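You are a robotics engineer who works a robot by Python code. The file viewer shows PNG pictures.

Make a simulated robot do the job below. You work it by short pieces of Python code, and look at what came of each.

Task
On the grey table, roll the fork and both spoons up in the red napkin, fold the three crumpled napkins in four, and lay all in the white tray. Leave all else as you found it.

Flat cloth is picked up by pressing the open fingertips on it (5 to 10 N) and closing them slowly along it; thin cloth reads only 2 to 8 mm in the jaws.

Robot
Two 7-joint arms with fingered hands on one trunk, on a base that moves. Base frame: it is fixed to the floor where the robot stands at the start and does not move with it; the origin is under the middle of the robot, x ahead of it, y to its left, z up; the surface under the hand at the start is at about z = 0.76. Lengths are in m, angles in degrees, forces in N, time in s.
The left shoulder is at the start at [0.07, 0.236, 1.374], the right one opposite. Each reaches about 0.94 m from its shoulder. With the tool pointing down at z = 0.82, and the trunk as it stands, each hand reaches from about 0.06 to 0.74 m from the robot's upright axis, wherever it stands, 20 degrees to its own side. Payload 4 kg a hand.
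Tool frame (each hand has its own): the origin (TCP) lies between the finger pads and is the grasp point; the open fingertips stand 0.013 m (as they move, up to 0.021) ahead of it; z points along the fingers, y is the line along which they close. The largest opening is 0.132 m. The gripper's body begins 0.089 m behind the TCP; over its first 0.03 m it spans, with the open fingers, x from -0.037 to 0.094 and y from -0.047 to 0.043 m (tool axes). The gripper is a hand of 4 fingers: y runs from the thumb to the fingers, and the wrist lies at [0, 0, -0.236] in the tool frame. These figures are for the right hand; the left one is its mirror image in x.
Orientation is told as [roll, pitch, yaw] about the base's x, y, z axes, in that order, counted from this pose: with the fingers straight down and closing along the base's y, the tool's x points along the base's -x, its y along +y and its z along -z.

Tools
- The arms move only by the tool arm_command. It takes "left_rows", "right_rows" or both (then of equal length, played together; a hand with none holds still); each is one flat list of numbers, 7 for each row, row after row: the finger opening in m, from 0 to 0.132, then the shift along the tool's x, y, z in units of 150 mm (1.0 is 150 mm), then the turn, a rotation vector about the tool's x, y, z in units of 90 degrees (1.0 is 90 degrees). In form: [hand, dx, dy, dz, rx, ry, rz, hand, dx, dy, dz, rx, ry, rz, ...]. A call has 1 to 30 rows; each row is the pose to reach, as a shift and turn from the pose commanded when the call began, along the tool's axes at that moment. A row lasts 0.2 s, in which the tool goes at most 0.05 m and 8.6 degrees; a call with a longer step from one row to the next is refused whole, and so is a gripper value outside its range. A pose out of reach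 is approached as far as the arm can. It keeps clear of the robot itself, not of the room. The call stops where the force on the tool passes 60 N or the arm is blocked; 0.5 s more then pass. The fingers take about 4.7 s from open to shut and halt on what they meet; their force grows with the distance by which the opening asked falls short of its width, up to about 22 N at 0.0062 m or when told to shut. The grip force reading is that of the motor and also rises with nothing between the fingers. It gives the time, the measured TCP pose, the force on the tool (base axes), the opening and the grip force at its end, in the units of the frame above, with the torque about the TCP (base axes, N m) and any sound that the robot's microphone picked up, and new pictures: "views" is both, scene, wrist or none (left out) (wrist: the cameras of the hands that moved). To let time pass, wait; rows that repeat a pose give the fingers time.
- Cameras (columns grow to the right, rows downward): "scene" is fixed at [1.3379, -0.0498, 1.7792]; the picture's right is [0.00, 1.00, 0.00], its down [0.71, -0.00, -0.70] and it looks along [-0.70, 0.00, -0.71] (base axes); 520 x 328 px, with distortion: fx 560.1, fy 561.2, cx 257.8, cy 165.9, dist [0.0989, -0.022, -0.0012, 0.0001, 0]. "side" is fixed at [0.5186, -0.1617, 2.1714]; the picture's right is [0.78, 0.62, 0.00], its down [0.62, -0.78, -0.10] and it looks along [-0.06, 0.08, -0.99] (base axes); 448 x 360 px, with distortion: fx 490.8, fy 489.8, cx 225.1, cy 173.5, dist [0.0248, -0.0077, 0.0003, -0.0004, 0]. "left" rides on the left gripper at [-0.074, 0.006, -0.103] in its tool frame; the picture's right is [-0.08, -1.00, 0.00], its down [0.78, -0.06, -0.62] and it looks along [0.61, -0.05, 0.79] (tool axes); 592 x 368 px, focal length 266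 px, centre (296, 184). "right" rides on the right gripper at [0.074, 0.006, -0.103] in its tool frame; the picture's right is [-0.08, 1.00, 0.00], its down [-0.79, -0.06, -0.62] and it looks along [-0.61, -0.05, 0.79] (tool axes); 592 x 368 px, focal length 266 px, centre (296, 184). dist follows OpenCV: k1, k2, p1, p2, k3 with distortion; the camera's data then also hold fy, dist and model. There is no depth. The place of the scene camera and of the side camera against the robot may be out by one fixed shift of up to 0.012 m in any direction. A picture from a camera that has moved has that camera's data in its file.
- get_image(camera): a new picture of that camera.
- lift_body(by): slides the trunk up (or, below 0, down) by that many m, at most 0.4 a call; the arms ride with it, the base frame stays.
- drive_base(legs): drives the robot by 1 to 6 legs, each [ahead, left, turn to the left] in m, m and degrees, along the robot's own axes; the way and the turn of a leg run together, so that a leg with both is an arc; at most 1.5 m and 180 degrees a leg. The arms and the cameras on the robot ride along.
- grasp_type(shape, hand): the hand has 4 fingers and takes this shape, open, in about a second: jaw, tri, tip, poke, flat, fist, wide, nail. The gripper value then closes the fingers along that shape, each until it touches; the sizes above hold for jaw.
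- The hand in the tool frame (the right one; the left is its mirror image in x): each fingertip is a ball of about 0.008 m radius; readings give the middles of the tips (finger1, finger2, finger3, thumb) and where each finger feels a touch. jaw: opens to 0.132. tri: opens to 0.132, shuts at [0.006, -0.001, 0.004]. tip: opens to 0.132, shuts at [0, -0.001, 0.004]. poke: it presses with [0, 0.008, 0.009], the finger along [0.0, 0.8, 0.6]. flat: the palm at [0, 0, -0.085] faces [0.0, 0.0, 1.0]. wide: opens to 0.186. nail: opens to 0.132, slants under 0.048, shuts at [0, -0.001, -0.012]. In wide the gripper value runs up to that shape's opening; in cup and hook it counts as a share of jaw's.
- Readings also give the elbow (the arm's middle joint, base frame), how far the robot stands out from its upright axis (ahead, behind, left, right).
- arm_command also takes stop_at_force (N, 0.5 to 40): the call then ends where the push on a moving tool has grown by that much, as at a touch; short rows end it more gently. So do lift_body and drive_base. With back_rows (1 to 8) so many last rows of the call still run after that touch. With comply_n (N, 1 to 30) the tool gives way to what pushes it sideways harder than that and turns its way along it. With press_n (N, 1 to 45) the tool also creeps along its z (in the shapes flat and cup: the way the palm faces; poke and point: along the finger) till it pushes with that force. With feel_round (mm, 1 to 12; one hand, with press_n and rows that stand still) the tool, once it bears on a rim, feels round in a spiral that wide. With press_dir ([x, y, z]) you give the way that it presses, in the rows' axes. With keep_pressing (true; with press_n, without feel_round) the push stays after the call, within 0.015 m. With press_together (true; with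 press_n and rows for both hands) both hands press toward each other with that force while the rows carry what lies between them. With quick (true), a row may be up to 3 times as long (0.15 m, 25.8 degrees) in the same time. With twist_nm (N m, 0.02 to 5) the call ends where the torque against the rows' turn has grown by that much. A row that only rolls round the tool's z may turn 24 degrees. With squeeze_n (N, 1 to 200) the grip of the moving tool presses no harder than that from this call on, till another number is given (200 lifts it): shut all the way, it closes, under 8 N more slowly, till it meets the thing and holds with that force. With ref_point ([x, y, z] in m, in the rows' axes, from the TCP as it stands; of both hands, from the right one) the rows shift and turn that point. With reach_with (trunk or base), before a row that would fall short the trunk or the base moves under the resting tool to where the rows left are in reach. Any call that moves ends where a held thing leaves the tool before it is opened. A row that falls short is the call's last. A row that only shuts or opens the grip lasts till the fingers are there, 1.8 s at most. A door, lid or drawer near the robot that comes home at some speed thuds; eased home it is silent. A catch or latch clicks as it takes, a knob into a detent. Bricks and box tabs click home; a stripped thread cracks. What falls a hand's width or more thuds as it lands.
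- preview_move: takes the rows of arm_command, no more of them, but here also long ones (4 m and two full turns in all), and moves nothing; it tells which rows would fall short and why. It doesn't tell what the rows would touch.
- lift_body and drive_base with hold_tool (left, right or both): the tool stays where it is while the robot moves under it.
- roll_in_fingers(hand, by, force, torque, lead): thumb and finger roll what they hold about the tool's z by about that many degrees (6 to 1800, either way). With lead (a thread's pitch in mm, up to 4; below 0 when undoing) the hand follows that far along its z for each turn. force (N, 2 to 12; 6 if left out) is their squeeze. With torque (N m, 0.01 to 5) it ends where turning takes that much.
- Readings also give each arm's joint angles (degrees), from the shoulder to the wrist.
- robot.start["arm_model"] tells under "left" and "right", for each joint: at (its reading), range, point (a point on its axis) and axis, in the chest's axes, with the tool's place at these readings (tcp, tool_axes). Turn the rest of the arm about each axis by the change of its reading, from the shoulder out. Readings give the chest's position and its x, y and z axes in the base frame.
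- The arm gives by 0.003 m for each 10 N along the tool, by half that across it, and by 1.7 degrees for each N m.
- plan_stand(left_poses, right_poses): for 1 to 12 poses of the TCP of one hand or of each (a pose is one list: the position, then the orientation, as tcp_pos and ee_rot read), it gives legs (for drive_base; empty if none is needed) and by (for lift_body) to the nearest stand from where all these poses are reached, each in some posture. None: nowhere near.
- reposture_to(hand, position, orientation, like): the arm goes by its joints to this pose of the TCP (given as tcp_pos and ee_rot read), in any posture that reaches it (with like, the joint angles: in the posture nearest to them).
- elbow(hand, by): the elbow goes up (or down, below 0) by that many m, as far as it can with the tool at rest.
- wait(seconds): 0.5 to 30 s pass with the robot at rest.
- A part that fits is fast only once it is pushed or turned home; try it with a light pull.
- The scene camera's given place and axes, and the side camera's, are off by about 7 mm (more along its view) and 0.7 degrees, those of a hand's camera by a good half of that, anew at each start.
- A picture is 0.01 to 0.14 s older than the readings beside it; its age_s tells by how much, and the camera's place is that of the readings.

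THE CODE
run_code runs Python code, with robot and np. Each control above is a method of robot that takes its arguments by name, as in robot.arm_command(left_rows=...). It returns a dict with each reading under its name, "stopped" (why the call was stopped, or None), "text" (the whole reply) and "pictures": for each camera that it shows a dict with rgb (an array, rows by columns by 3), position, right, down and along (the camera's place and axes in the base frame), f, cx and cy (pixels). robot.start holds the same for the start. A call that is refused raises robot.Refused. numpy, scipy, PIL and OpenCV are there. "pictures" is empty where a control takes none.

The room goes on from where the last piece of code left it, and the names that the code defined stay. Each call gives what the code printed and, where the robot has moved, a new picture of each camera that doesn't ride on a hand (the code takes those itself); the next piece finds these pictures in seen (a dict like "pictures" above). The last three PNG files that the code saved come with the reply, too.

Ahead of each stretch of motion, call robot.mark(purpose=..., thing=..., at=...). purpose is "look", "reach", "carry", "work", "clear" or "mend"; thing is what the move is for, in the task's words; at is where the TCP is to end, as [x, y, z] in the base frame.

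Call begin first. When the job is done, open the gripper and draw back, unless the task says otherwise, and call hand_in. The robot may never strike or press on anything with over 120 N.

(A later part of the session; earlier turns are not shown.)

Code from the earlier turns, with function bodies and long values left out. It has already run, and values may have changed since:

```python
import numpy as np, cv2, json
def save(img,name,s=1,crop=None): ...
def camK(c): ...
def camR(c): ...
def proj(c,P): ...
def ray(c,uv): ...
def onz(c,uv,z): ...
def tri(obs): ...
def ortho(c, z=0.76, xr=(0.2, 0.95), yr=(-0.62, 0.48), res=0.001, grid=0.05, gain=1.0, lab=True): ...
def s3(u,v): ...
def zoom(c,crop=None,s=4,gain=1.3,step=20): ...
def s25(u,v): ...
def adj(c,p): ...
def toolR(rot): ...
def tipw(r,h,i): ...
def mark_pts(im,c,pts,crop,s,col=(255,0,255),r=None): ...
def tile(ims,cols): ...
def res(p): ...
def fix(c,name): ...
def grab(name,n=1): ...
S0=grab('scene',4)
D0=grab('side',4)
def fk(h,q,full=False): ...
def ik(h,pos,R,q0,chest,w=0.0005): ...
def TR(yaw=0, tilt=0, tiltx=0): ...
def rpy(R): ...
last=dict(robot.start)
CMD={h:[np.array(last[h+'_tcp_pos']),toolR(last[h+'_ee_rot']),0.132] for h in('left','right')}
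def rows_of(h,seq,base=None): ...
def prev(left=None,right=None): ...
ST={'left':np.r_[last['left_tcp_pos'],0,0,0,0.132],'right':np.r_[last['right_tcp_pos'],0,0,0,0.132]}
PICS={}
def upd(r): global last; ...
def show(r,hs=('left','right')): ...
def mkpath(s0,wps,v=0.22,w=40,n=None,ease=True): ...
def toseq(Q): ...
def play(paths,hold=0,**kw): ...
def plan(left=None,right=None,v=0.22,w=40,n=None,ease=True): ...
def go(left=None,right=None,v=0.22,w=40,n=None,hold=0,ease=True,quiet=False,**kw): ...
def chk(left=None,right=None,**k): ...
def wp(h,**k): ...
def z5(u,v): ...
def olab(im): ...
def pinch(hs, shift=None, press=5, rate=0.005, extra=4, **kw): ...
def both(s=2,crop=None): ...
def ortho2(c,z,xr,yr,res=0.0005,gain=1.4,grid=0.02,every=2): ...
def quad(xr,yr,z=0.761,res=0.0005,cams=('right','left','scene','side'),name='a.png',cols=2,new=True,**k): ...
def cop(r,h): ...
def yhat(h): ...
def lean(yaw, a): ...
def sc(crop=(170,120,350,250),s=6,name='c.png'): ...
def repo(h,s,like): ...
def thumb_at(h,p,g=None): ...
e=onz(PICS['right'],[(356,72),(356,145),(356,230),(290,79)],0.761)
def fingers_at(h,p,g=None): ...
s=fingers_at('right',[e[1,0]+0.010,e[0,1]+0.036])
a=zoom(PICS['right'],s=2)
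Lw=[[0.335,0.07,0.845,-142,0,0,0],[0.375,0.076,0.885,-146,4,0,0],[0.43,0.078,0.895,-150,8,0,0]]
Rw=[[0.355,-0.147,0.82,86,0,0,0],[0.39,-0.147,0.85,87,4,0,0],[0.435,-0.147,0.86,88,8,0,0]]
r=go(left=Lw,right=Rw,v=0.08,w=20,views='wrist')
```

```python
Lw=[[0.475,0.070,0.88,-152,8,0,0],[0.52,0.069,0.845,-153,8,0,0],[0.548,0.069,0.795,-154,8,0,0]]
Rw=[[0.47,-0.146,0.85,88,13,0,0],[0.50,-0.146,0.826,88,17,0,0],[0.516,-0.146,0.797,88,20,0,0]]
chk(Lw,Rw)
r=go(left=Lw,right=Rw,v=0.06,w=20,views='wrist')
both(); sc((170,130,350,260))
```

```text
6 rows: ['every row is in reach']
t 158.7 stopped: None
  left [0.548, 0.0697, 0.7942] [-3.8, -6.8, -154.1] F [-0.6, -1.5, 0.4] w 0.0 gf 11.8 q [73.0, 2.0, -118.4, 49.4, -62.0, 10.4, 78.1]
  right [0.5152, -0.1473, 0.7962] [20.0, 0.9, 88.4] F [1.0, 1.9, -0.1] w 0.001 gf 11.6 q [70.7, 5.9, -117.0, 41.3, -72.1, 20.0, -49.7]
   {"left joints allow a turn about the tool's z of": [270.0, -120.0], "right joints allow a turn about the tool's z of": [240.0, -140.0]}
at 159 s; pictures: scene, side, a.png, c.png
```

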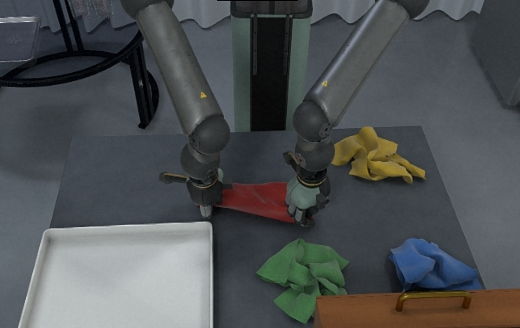

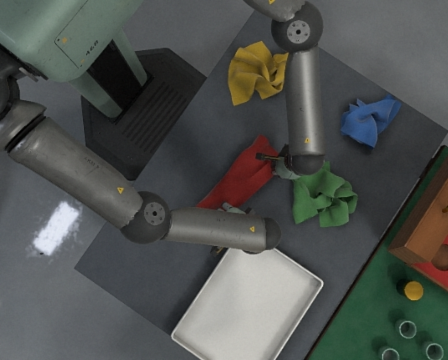

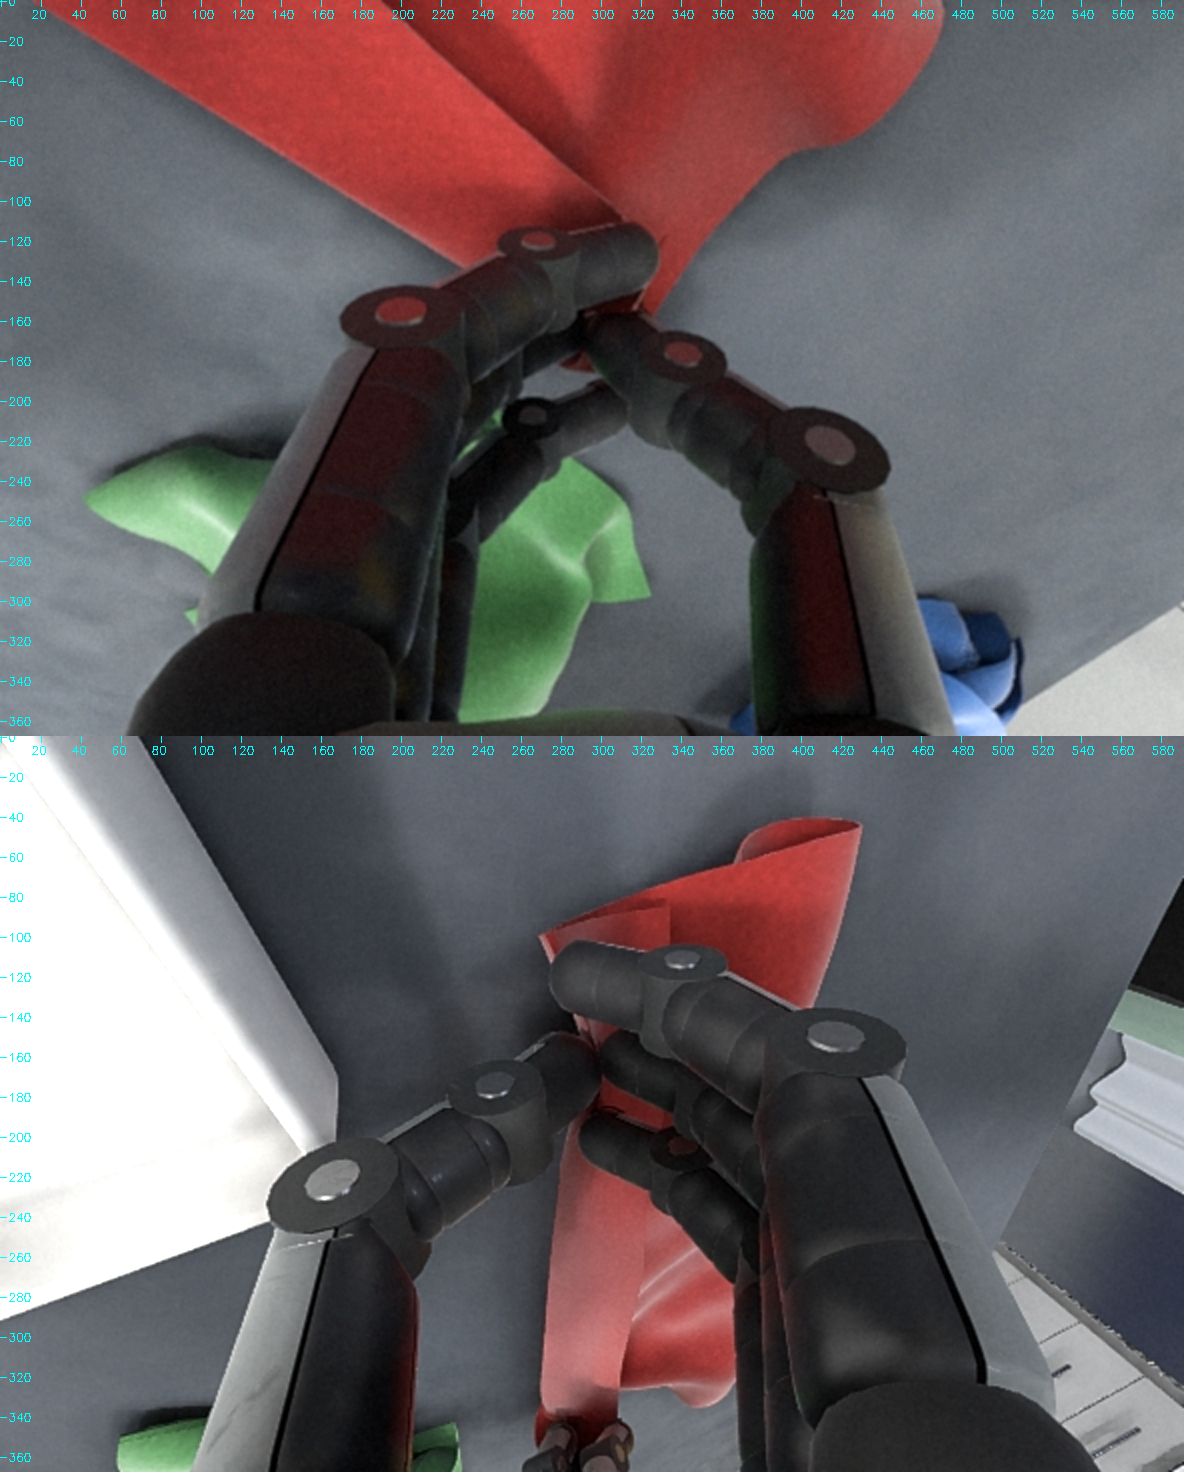

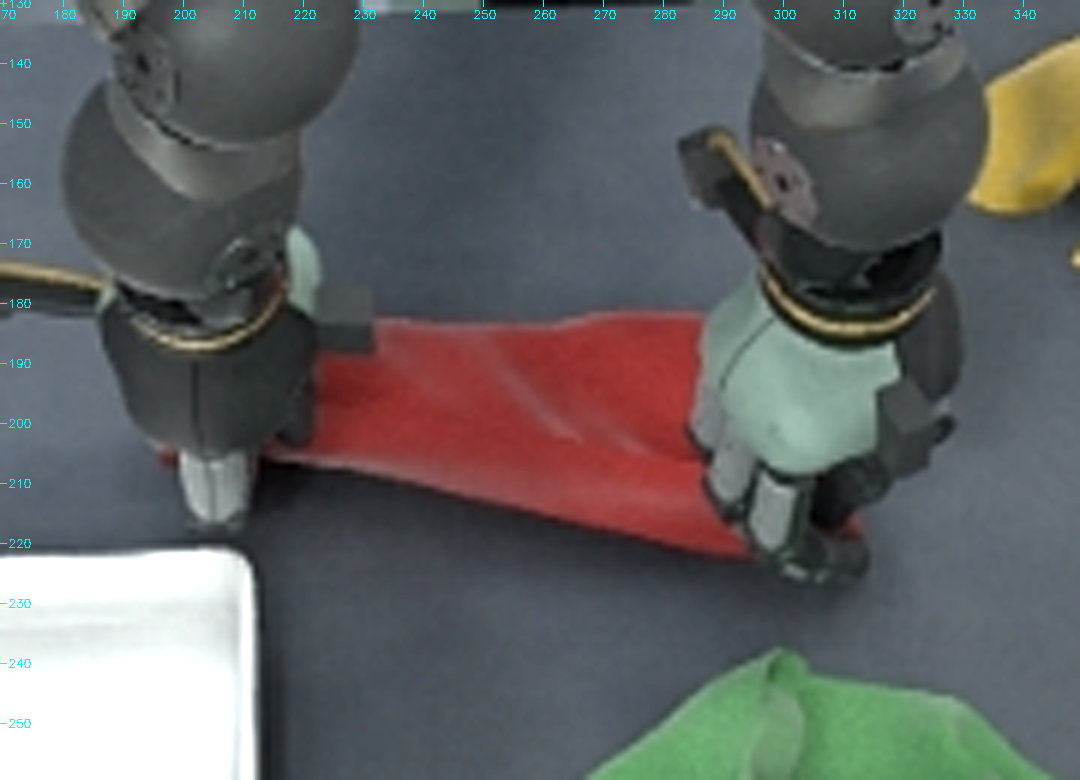

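```python
robot.mark(purpose='clear',thing='red napkin',at=[0.50,-0.15,0.87])
r=go(left=[wp('left',g=0.022,dz=0.002)],right=[wp('right',g=0.022,dz=0.004)],n=5,quiet=True)
Lw=[wp('left',g=0.04,z=0.83,dx=0.004,dy=0.005),[0.50,0.17,0.89,-165,0,0,0.05]]
Rw=[wp('right',g=0.035,z=0.835,dx=0.008,tilt=15),[0.50,-0.15,0.87,92,10,0,0.06]]
r=go(left=Lw,right=Rw,v=0.1,views='wrist')
both(); sc((170,130,350,260)); quad((0.38,0.62),(-0.24,0.16),z=0.775,name='b.png')
```

```text
t 163.7 stopped: None
  left [0.4997, 0.17, 0.8895] [0.2, -0.1, -165.2] F [-0.4, -0.4, 0.0] w 0.0494 gf 0.0 q [85.8, 31.3, -115.6, 96.3, -62.4, -6.6, 78.9]
  right [0.5, -0.1503, 0.8697] [10.0, -0.4, 92.1] F [0.4, -0.3, 0.7] w 0.0586 gf 0.0 q [79.5, 24.1, -109.5, 80.5, -70.3, 2.6, -35.2]
   {"left joints allow a turn about the tool's z of": [260.0, -100.0], "right joints allow a turn about the tool's z of": [210.0, -150.0]}
at 164 s; pictures: scene, side, a.png, c.png, b.png
```

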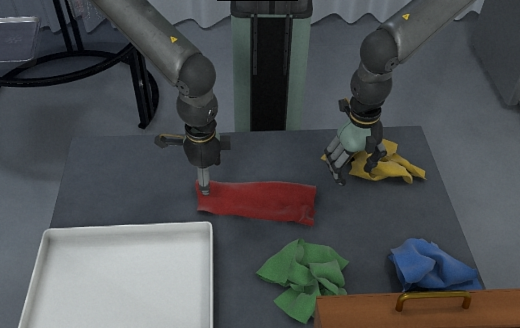

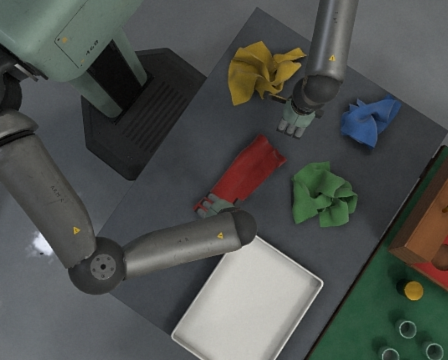

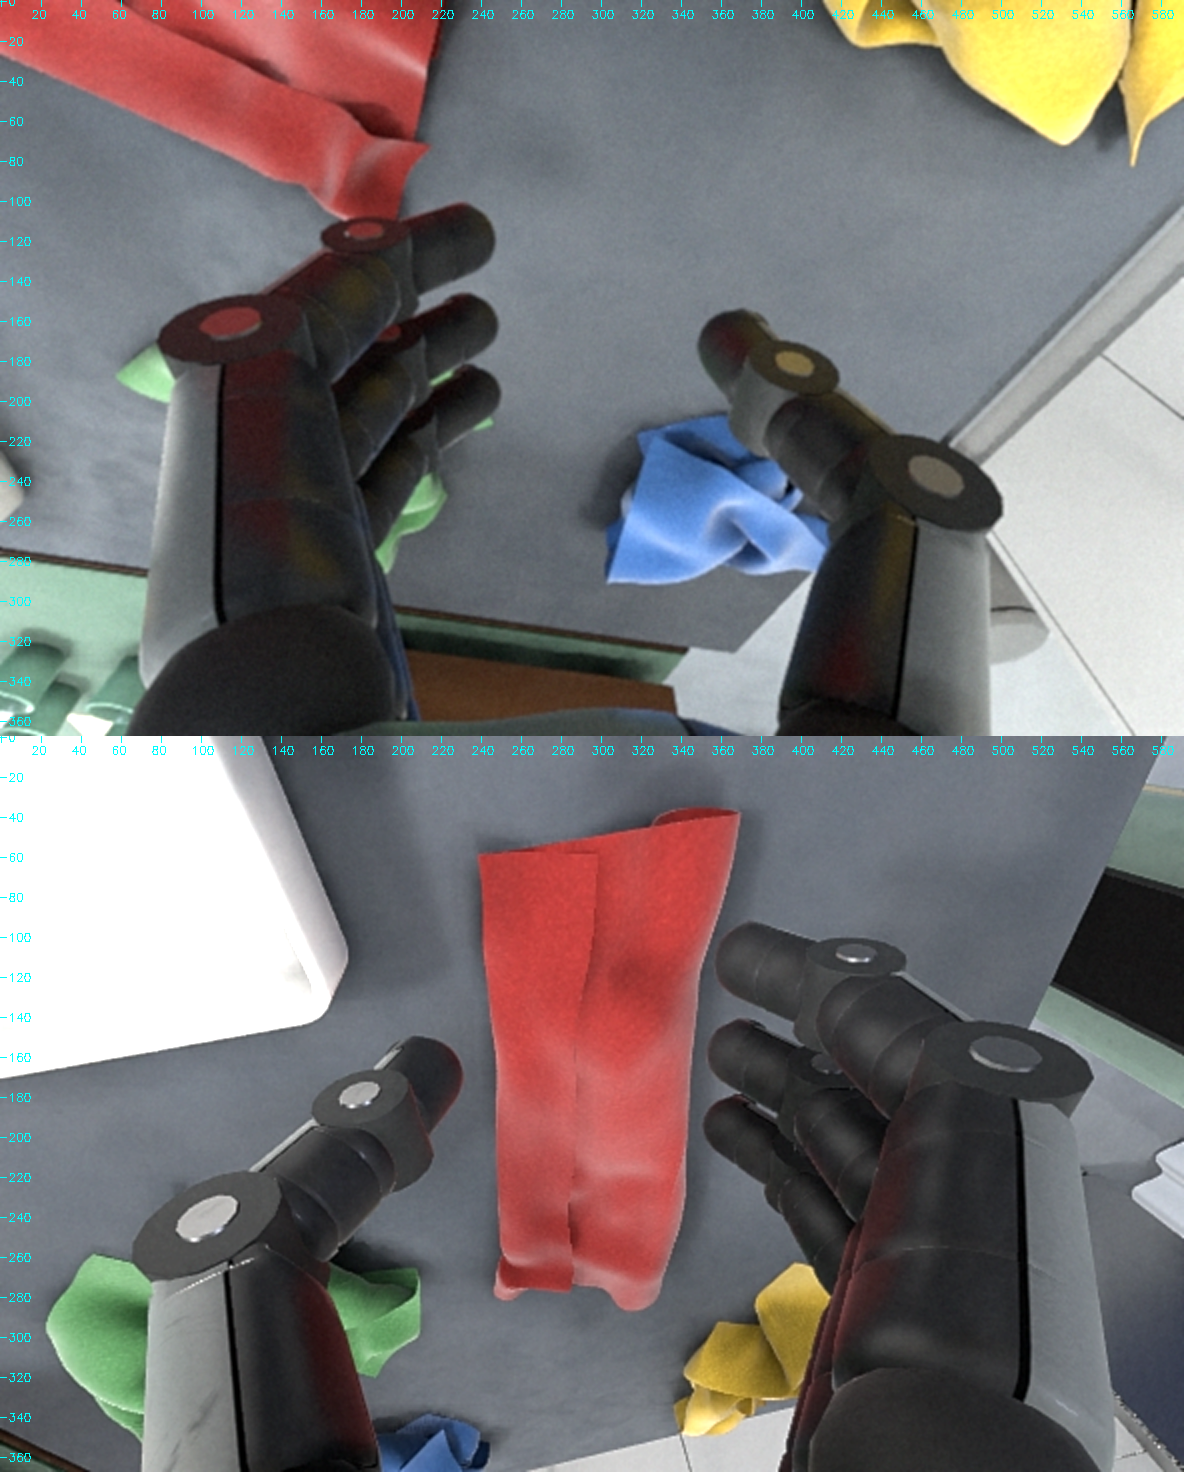

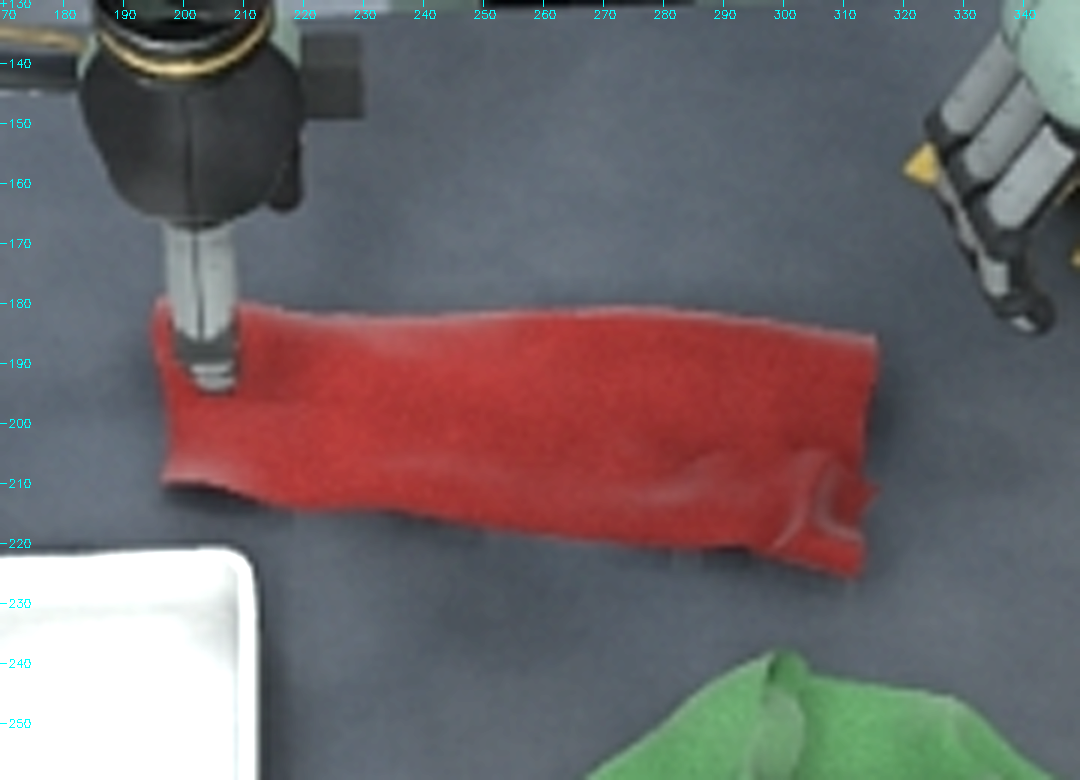

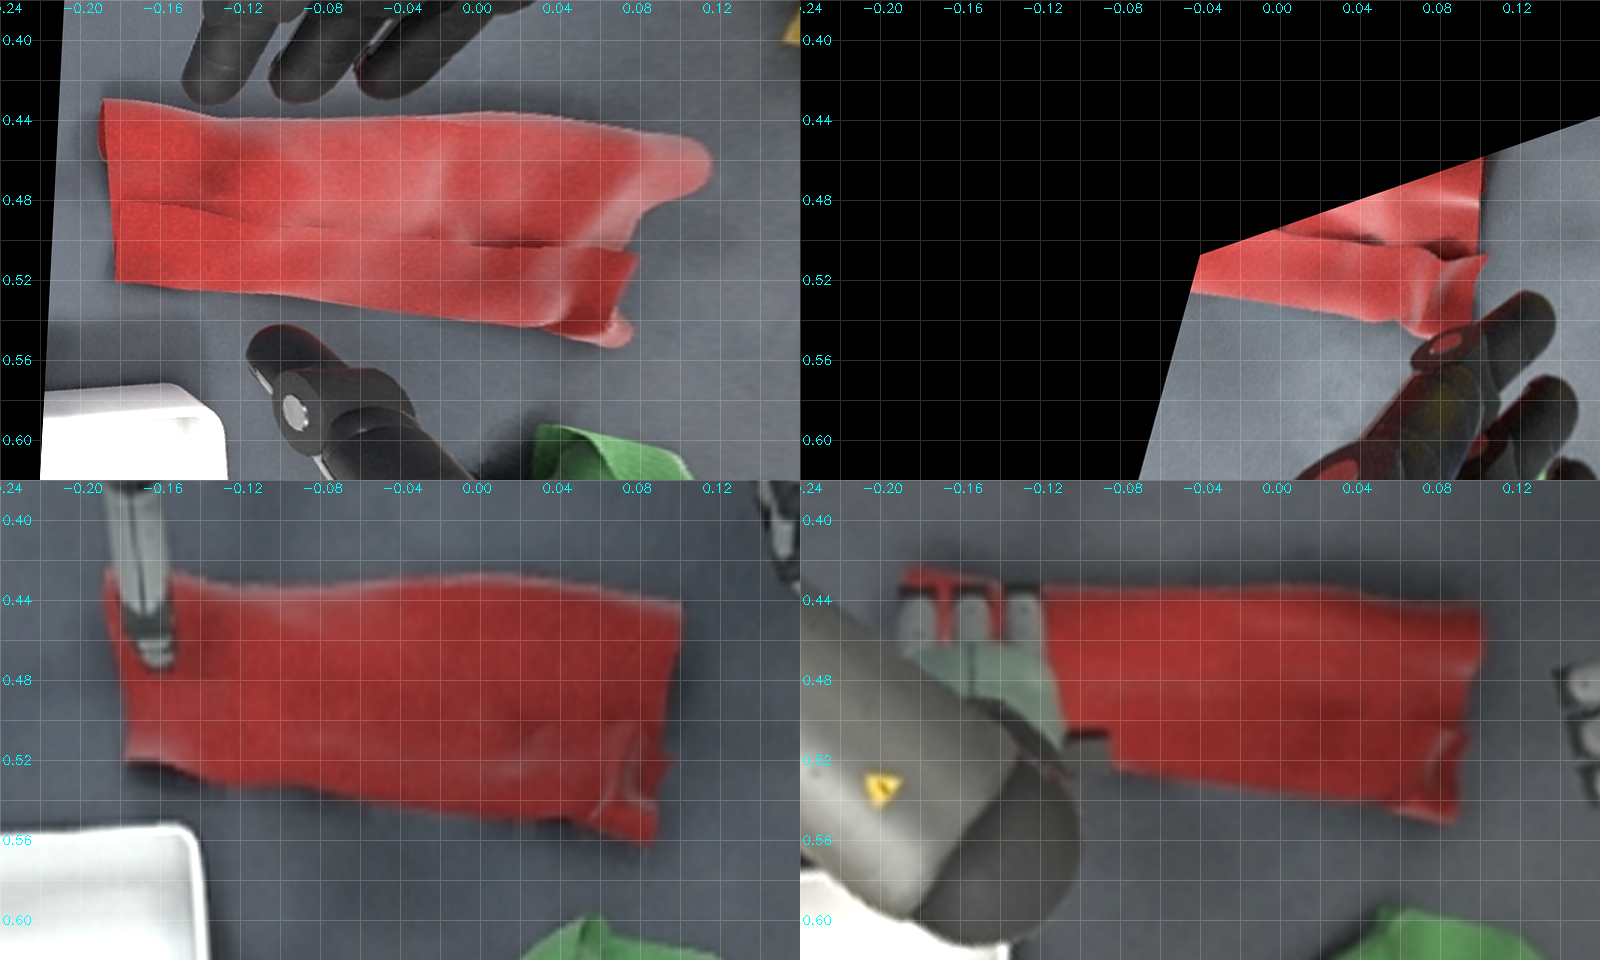

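```python
save(tile([ortho2(D0,0.796,(0.55,0.9),(-0.53,-0.1),0.0006,gain=0.9),ortho2(S0,0.796,(0.55,0.9),(-0.53,-0.1),0.0006,gain=0.9),ortho2(D0,0.763,(0.55,0.9),(-0.53,-0.1),0.0006,gain=0.9),ortho2(S0,0.763,(0.55,0.9),(-0.53,-0.1),0.0006,gain=0.9)],2),'a.png')
ch=np.array(last['chest position'])
for dz in(-0.06,-0.1):
  q=np.array(last['right_joint angles'])
  for x,y,z,t in[(0.46,-0.035,0.775,0),(0.5,-0.1,0.90,0),(0.72,-0.295,0.88,-10),(0.80,-0.292,0.79,-25),(0.80,-0.292,0.785,-32)]:
    q,e1,e2=ik('right',np.array([x,y,z]),TR(93,t),q,ch+[0,0,dz]); print(dz,x,q.round(),round(e1,4),round(e2,1),(fk('right',q,True)[2][3]+ch+[0,0,dz]).round(2))
```

```text
-0.06 0.46 [  74.   13. -110.   86.  -66.  -14.  -20.] 0.0 0.0 [ 0.4  -0.28  1.21]
-0.06 0.5 [  86.   25. -104.   97.  -75.   -5.  -21.] 0.0 0.0 [ 0.4  -0.35  1.29]
-0.06 0.72 [  88.   23. -121.   48.  -55.   14.  -60.] 0.0001 0.0 [ 0.4  -0.34  1.29]
-0.06 0.8 [  71.    7. -144.   15.  -23.   26.  -45.] 0.0005 0.1 [ 0.39 -0.26  1.18]
-0.06 0.8 [  76.   15. -141.   35.  -18.    8.  -44.] 0.0001 0.0 [ 0.4  -0.3   1.21]
-0.1 0.46 [  77.   14. -108.   91.  -69.  -12.  -17.] 0.0 0.0 [ 0.41 -0.29  1.19]
-0.1 0.5 [  90.   26. -101.  100.  -79.   -2.  -19.] 0.0 0.0 [ 0.4  -0.36  1.27]
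-0.1 0.72 [  92.   25. -119.   52.  -60.   14.  -61.] 0.0001 0.0 [ 0.4  -0.36  1.27]
-0.1 0.8 [  77.   15. -122.   28.  -37.   12.  -62.] 0.0001 0.0 [ 0.4  -0.3   1.18]
-0.1 0.8 [  78.   22. -121.   43.  -29.   -0.  -60.] 0.0 0.0 [ 0.39 -0.34  1.19]
at 164 s; pictures: a.png
```

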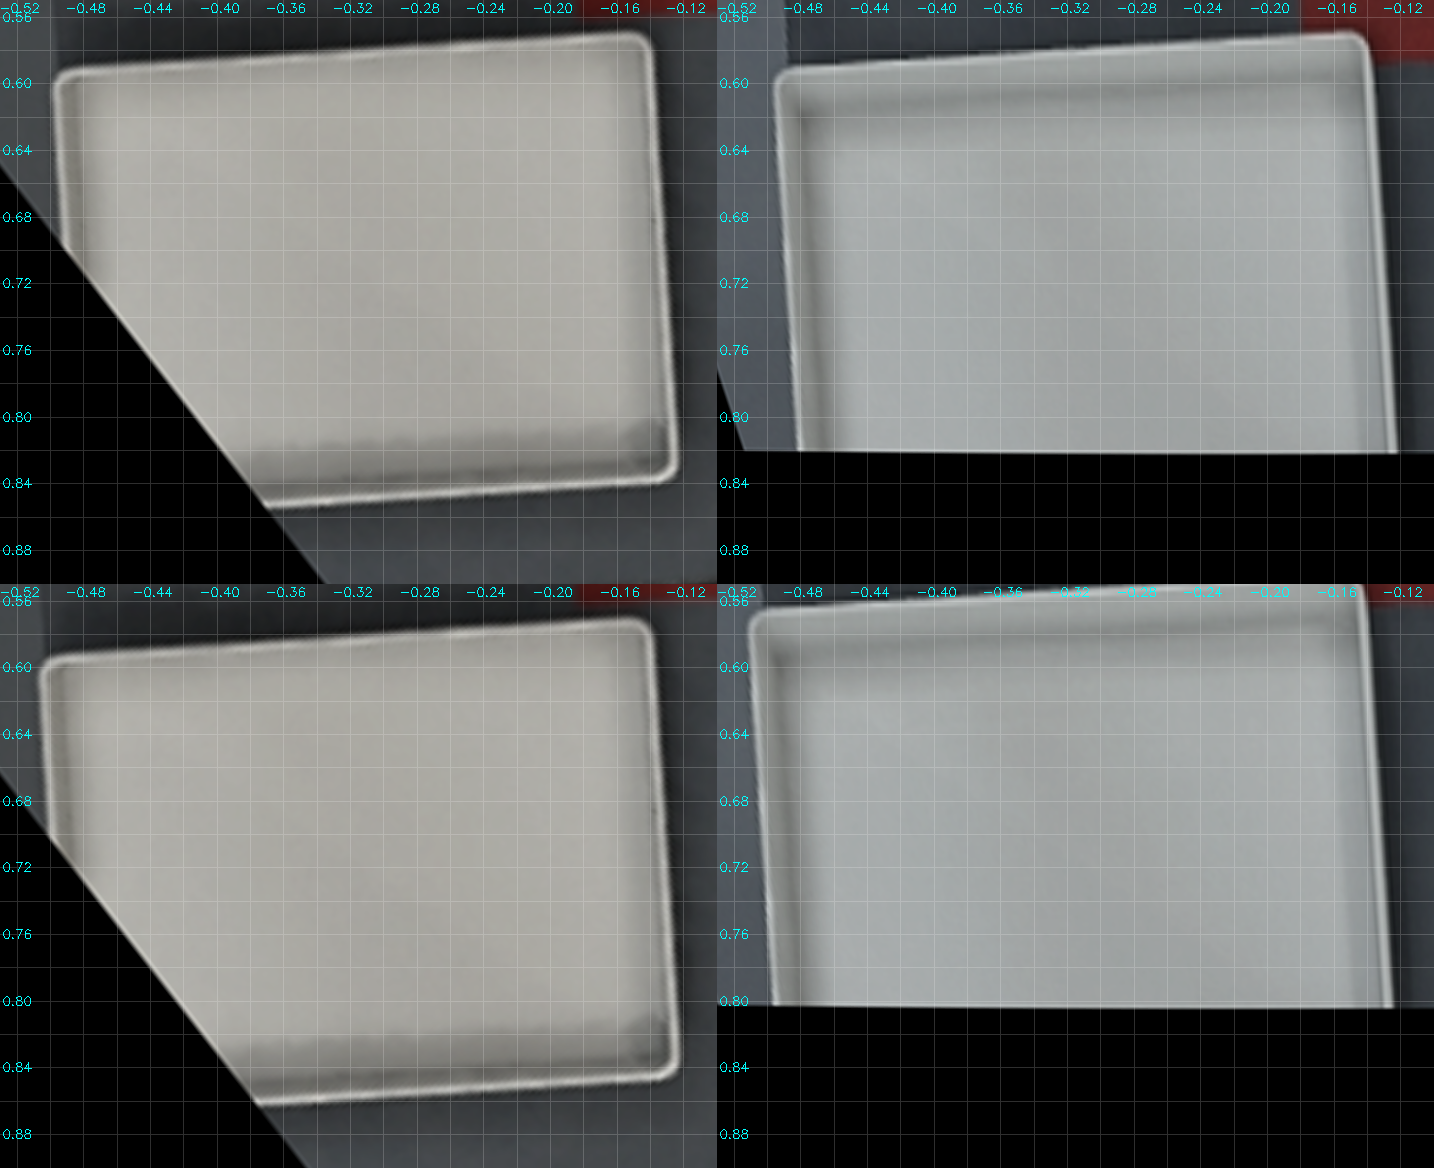

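```python
robot.mark(purpose='reach',thing='red napkin roll',at=[0.458,-0.038,0.776])
r=go(left=[[0.42,0.24,0.98,-175,0,0,0.05]],right=[[0.458,-0.038,0.895,90,0,0,0.056]],v=0.15,quiet=True)
def lift(by,**k):
    r=upd(robot.lift_body(by=by,**k))
    for h in ST: ST[h][:3]=CMD[h][0]
    show(r); print(r['chest position']); return r
r=lift(-0.09)
PICS['right']=grab('right'); PICS['left']=grab('left'); both()
```

```text
t 167.9 stopped: None
  left [0.4187, 0.2393, 0.8911] [-0.1, 0.1, -174.9] F [-0.3, -0.2, 0.1] w 0.0496 gf 0.1 q [99.0, 49.6, -117.3, 122.8, -69.6, -6.2, 75.9]
  right [0.4576, -0.0382, 0.8068] [-0.1, 0.1, 90.1] F [-0.2, 0.4, 0.2] w 0.0563 gf 0.1 q [79.5, 15.8, -106.0, 95.1, -72.0, -11.9, -11.1]
[0.0044, 0.0012, 1.2829]
at 168 s; pictures: scene, side, a.png
```

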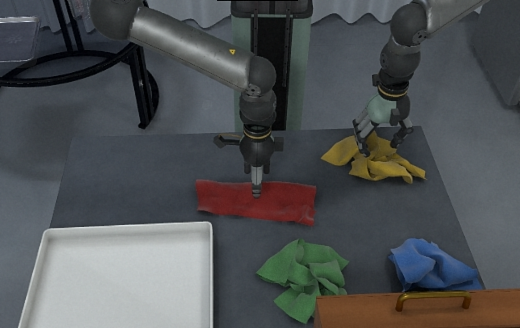

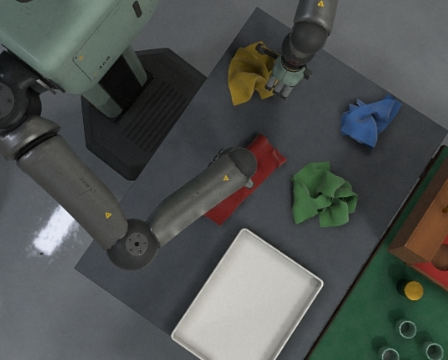

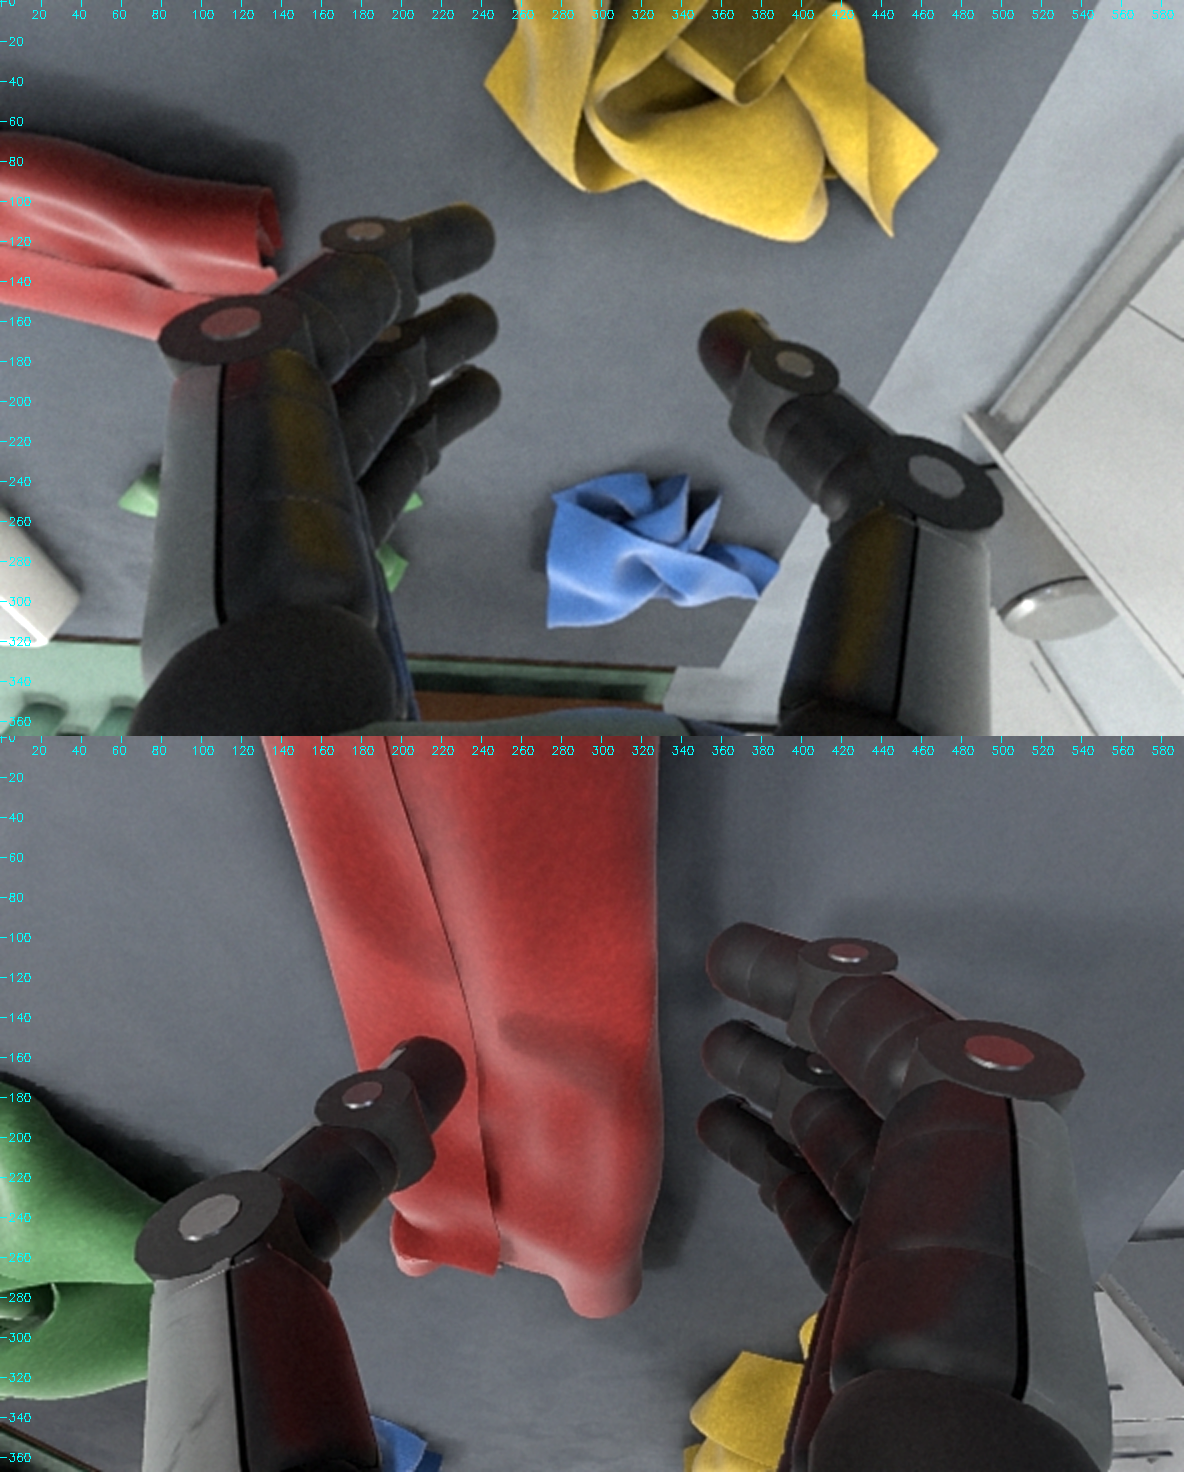

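```python
r=go(right=[wp('right',x=0.457,y=-0.038,z=0.79,g=0.047),wp('right',x=0.457,y=-0.038,z=0.777,g=0.047)],v=0.04,stop_at_force=4,views='wrist'); a=zoom(PICS['right'],s=2)
r=pinch(['right'],None,press=None,rate=0.004,extra=3,views='wrist',squeeze_n=10); print(r['right_fingertips'])
save(np.vstack([a,zoom(PICS['right'],s=2)]),'a.png'); sc((170,130,350,260))
```

```text
t 169.7 stopped: None
  right [0.4571, -0.0377, 0.7755] [0.1, -0.3, 90.0] F [-0.1, 0.3, 0.9] w 0.0458 gf 0.2 q [76.5, 15.2, -107.6, 91.7, -68.7, -13.6, -14.1]
   {"right joints allow a turn about the tool's z of": [190.0, -180.0]}
t 173.4 stopped: None
  right [0.4577, -0.0369, 0.7781] [-0.1, 0.1, 90.0] F [0.5, 1.3, 5.8] w 0.0206 gf 9.4 q [76.8, 14.7, -107.5, 91.5, -69.4, -13.5, -13.6]
   {'left_mean force': [-0.27, -0.28, 0.03], 'right_mean force': [0.34, 0.78, 3.48], 'right_touch': [[0.0246, 0.0122, 0.0046], [0.0015, 0.0083, 0.0027], None, None], "right joints allow a turn about the tool's z of": [190.0, -180.0]}
[[0.0227, 0.0188, 0.0053], [0.0002, 0.0179, 0.0047], [-0.0229, 0.0166, 0.0053], [0.0003, -0.0147, 0.0019]]
at 173 s; pictures: scene, side, a.png, c.png
```

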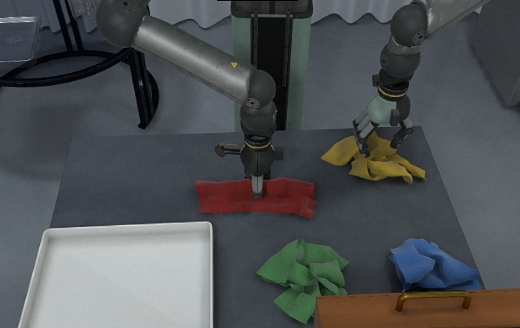

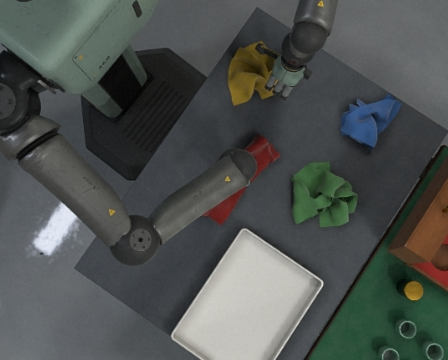

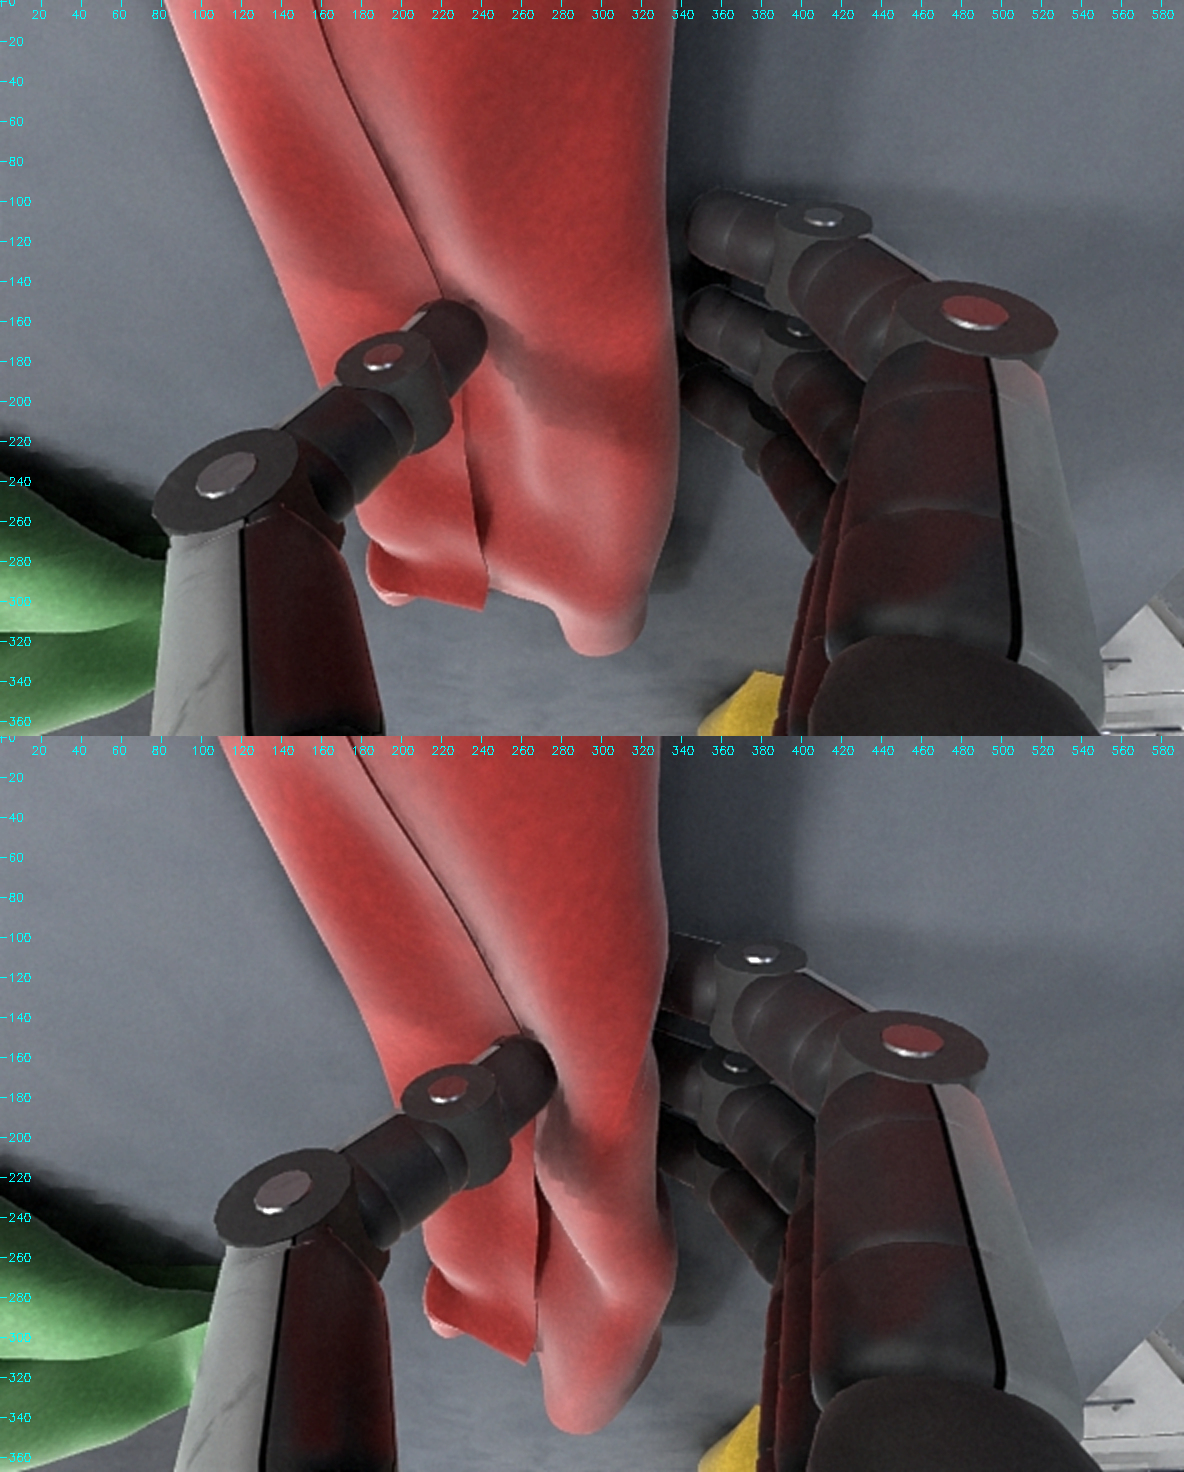

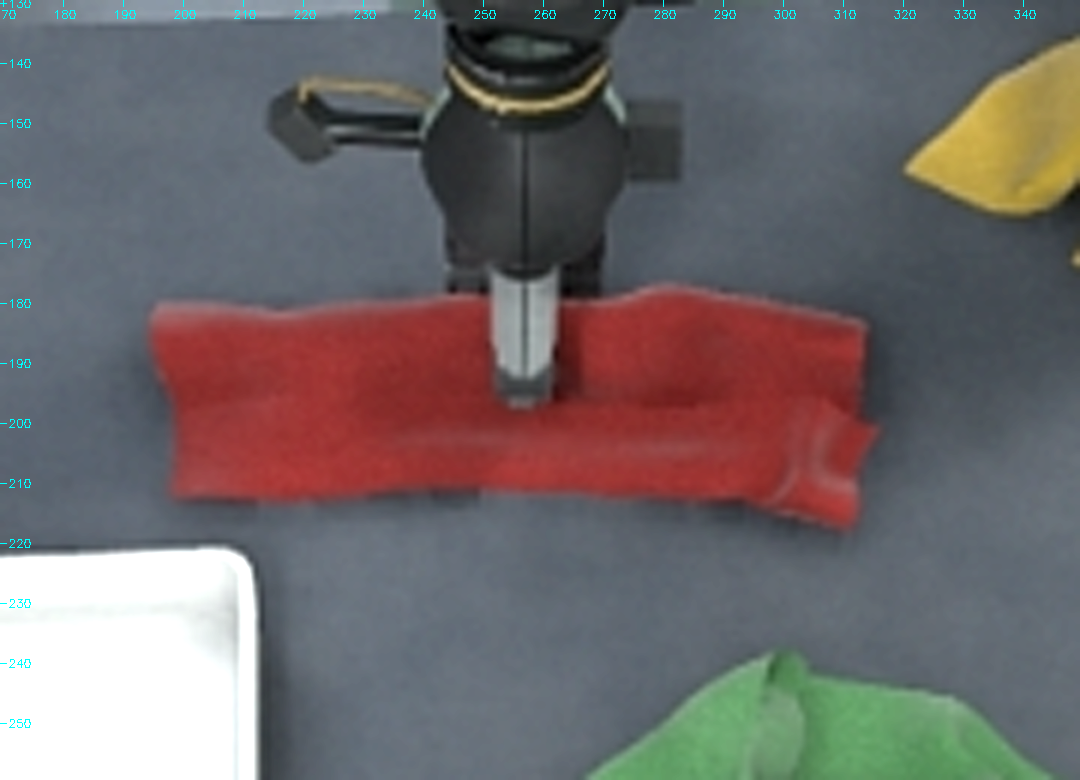

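```python
robot.mark(purpose='carry',thing='red napkin roll',at=[0.80,-0.293,0.785])
r=go(right=[wp('right',z=0.83,dx=0.005)],v=0.04,hold=2,views='wrist')
PICS['left']=grab('left'); both(); sc((170,130,350,260))
```

```text
t 175.3 stopped: stopped in row 8 (right hand): the held thing left the tool; the commanded pose is now the measured one
  right [0.4613, -0.0377, 0.8241] [0.0, 0.1, 90.1] F [0.1, 0.2, 0.2] w 0.0067 gf 0.1 q [82.7, 15.6, -107.2, 96.3, -71.7, -9.3, -9.7]
   {"right joints allow a turn about the tool's z of": [180.0, -180.0], 'stopped in row 8 (right hand)': 'the held thing left the tool; the commanded pose is now the measured one'}
at 175 s; pictures: scene, side, a.png, c.png
```

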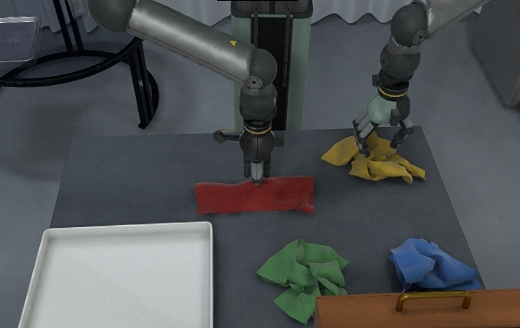

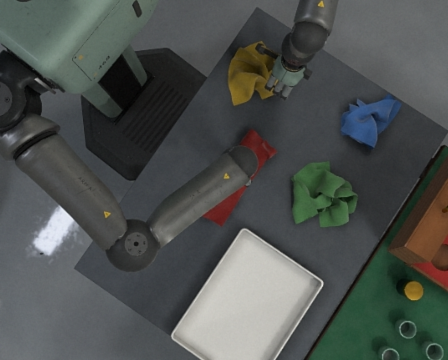

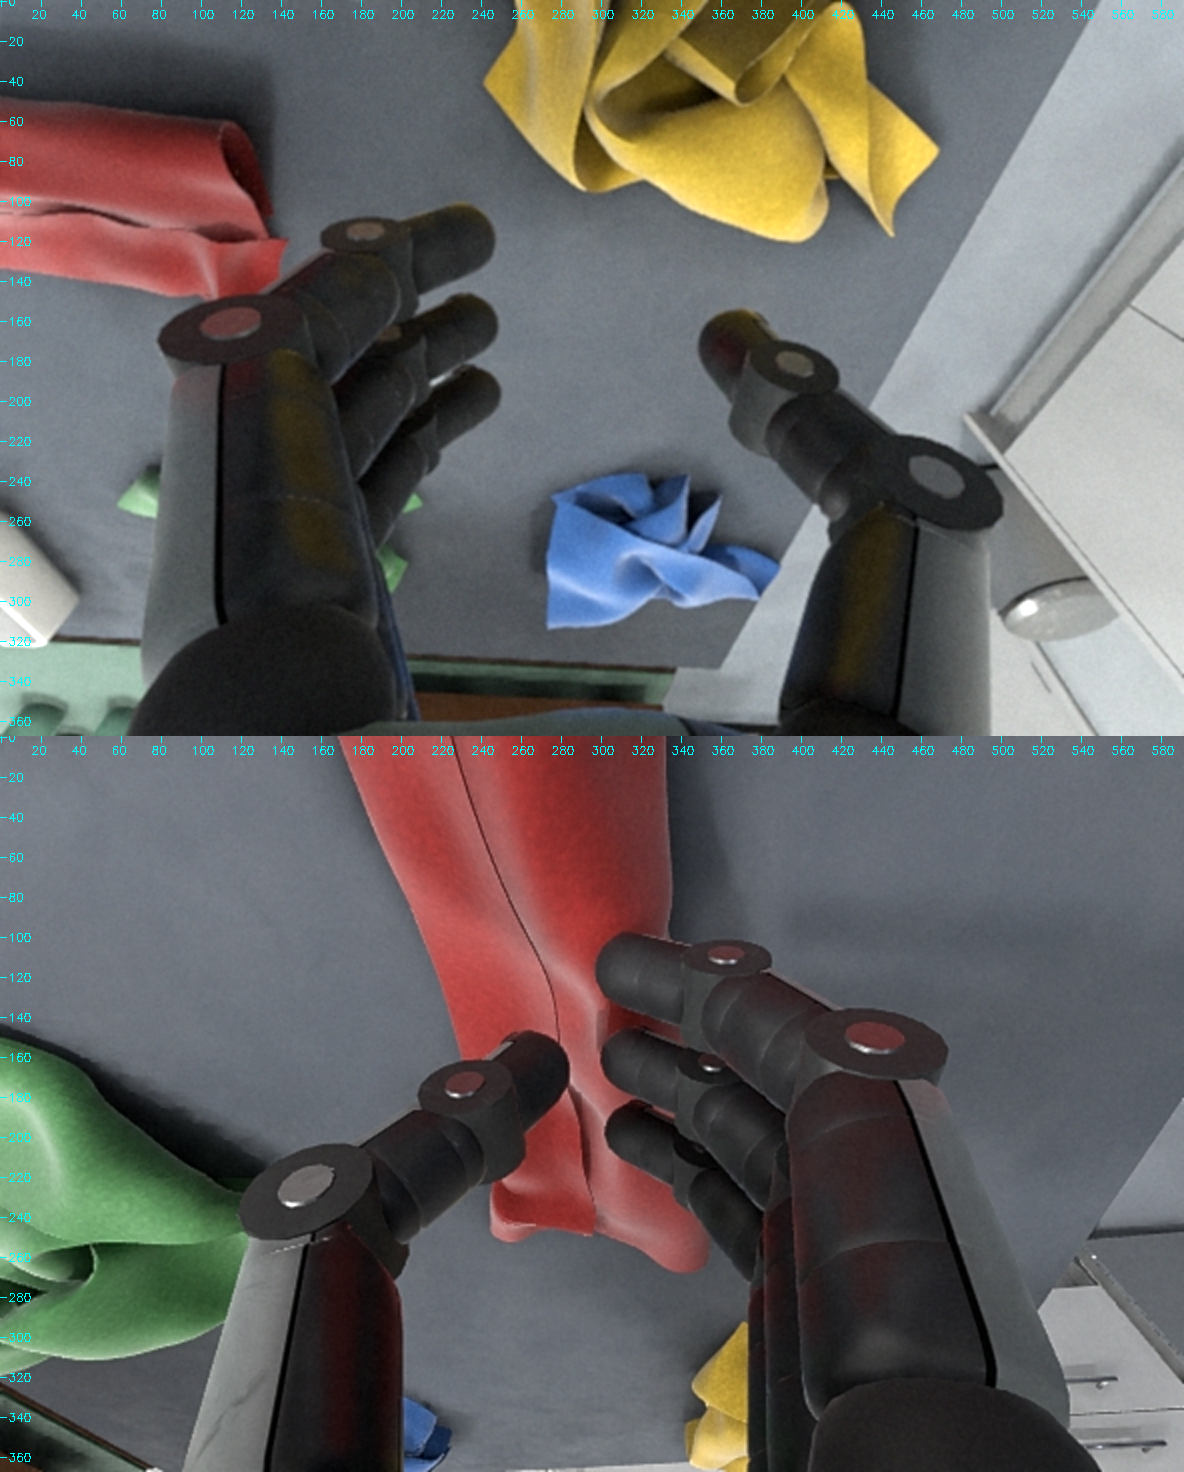

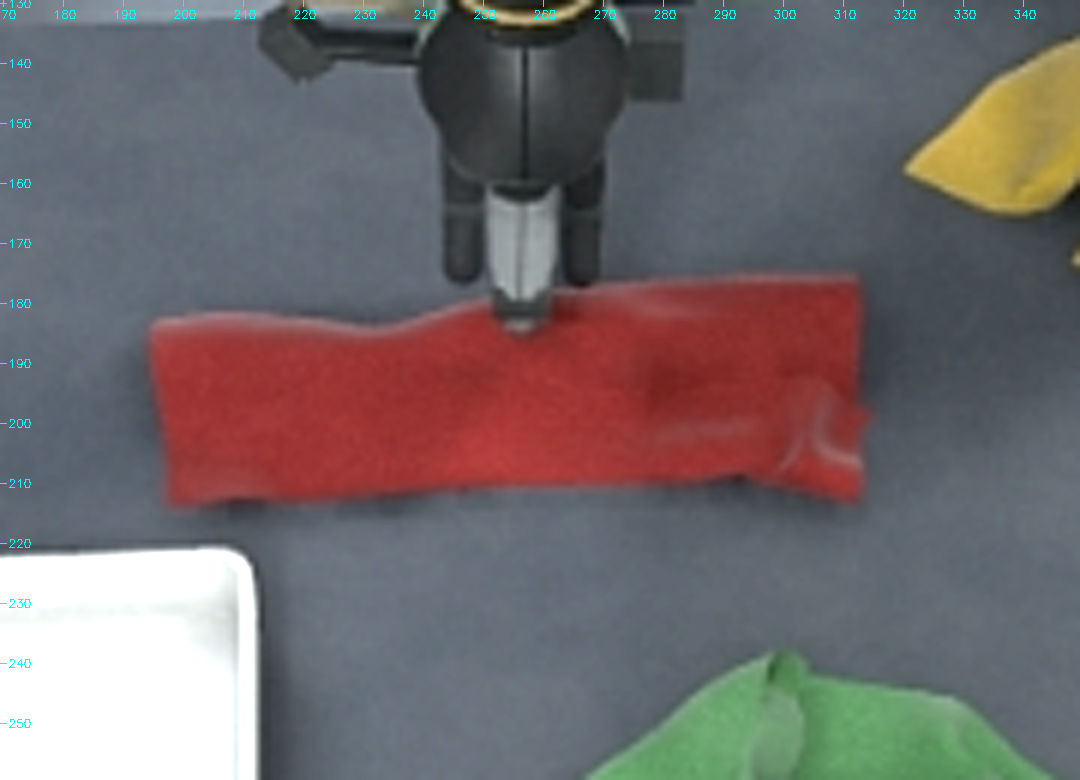

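```python
quad((0.38,0.58),(-0.24,0.16),z=0.775,name='b.png')
save(zoom(PICS['left'],(0,20,180,170),6,2.0),'a.png')
```

```text
at 175 s; pictures: b.png, a.png
```

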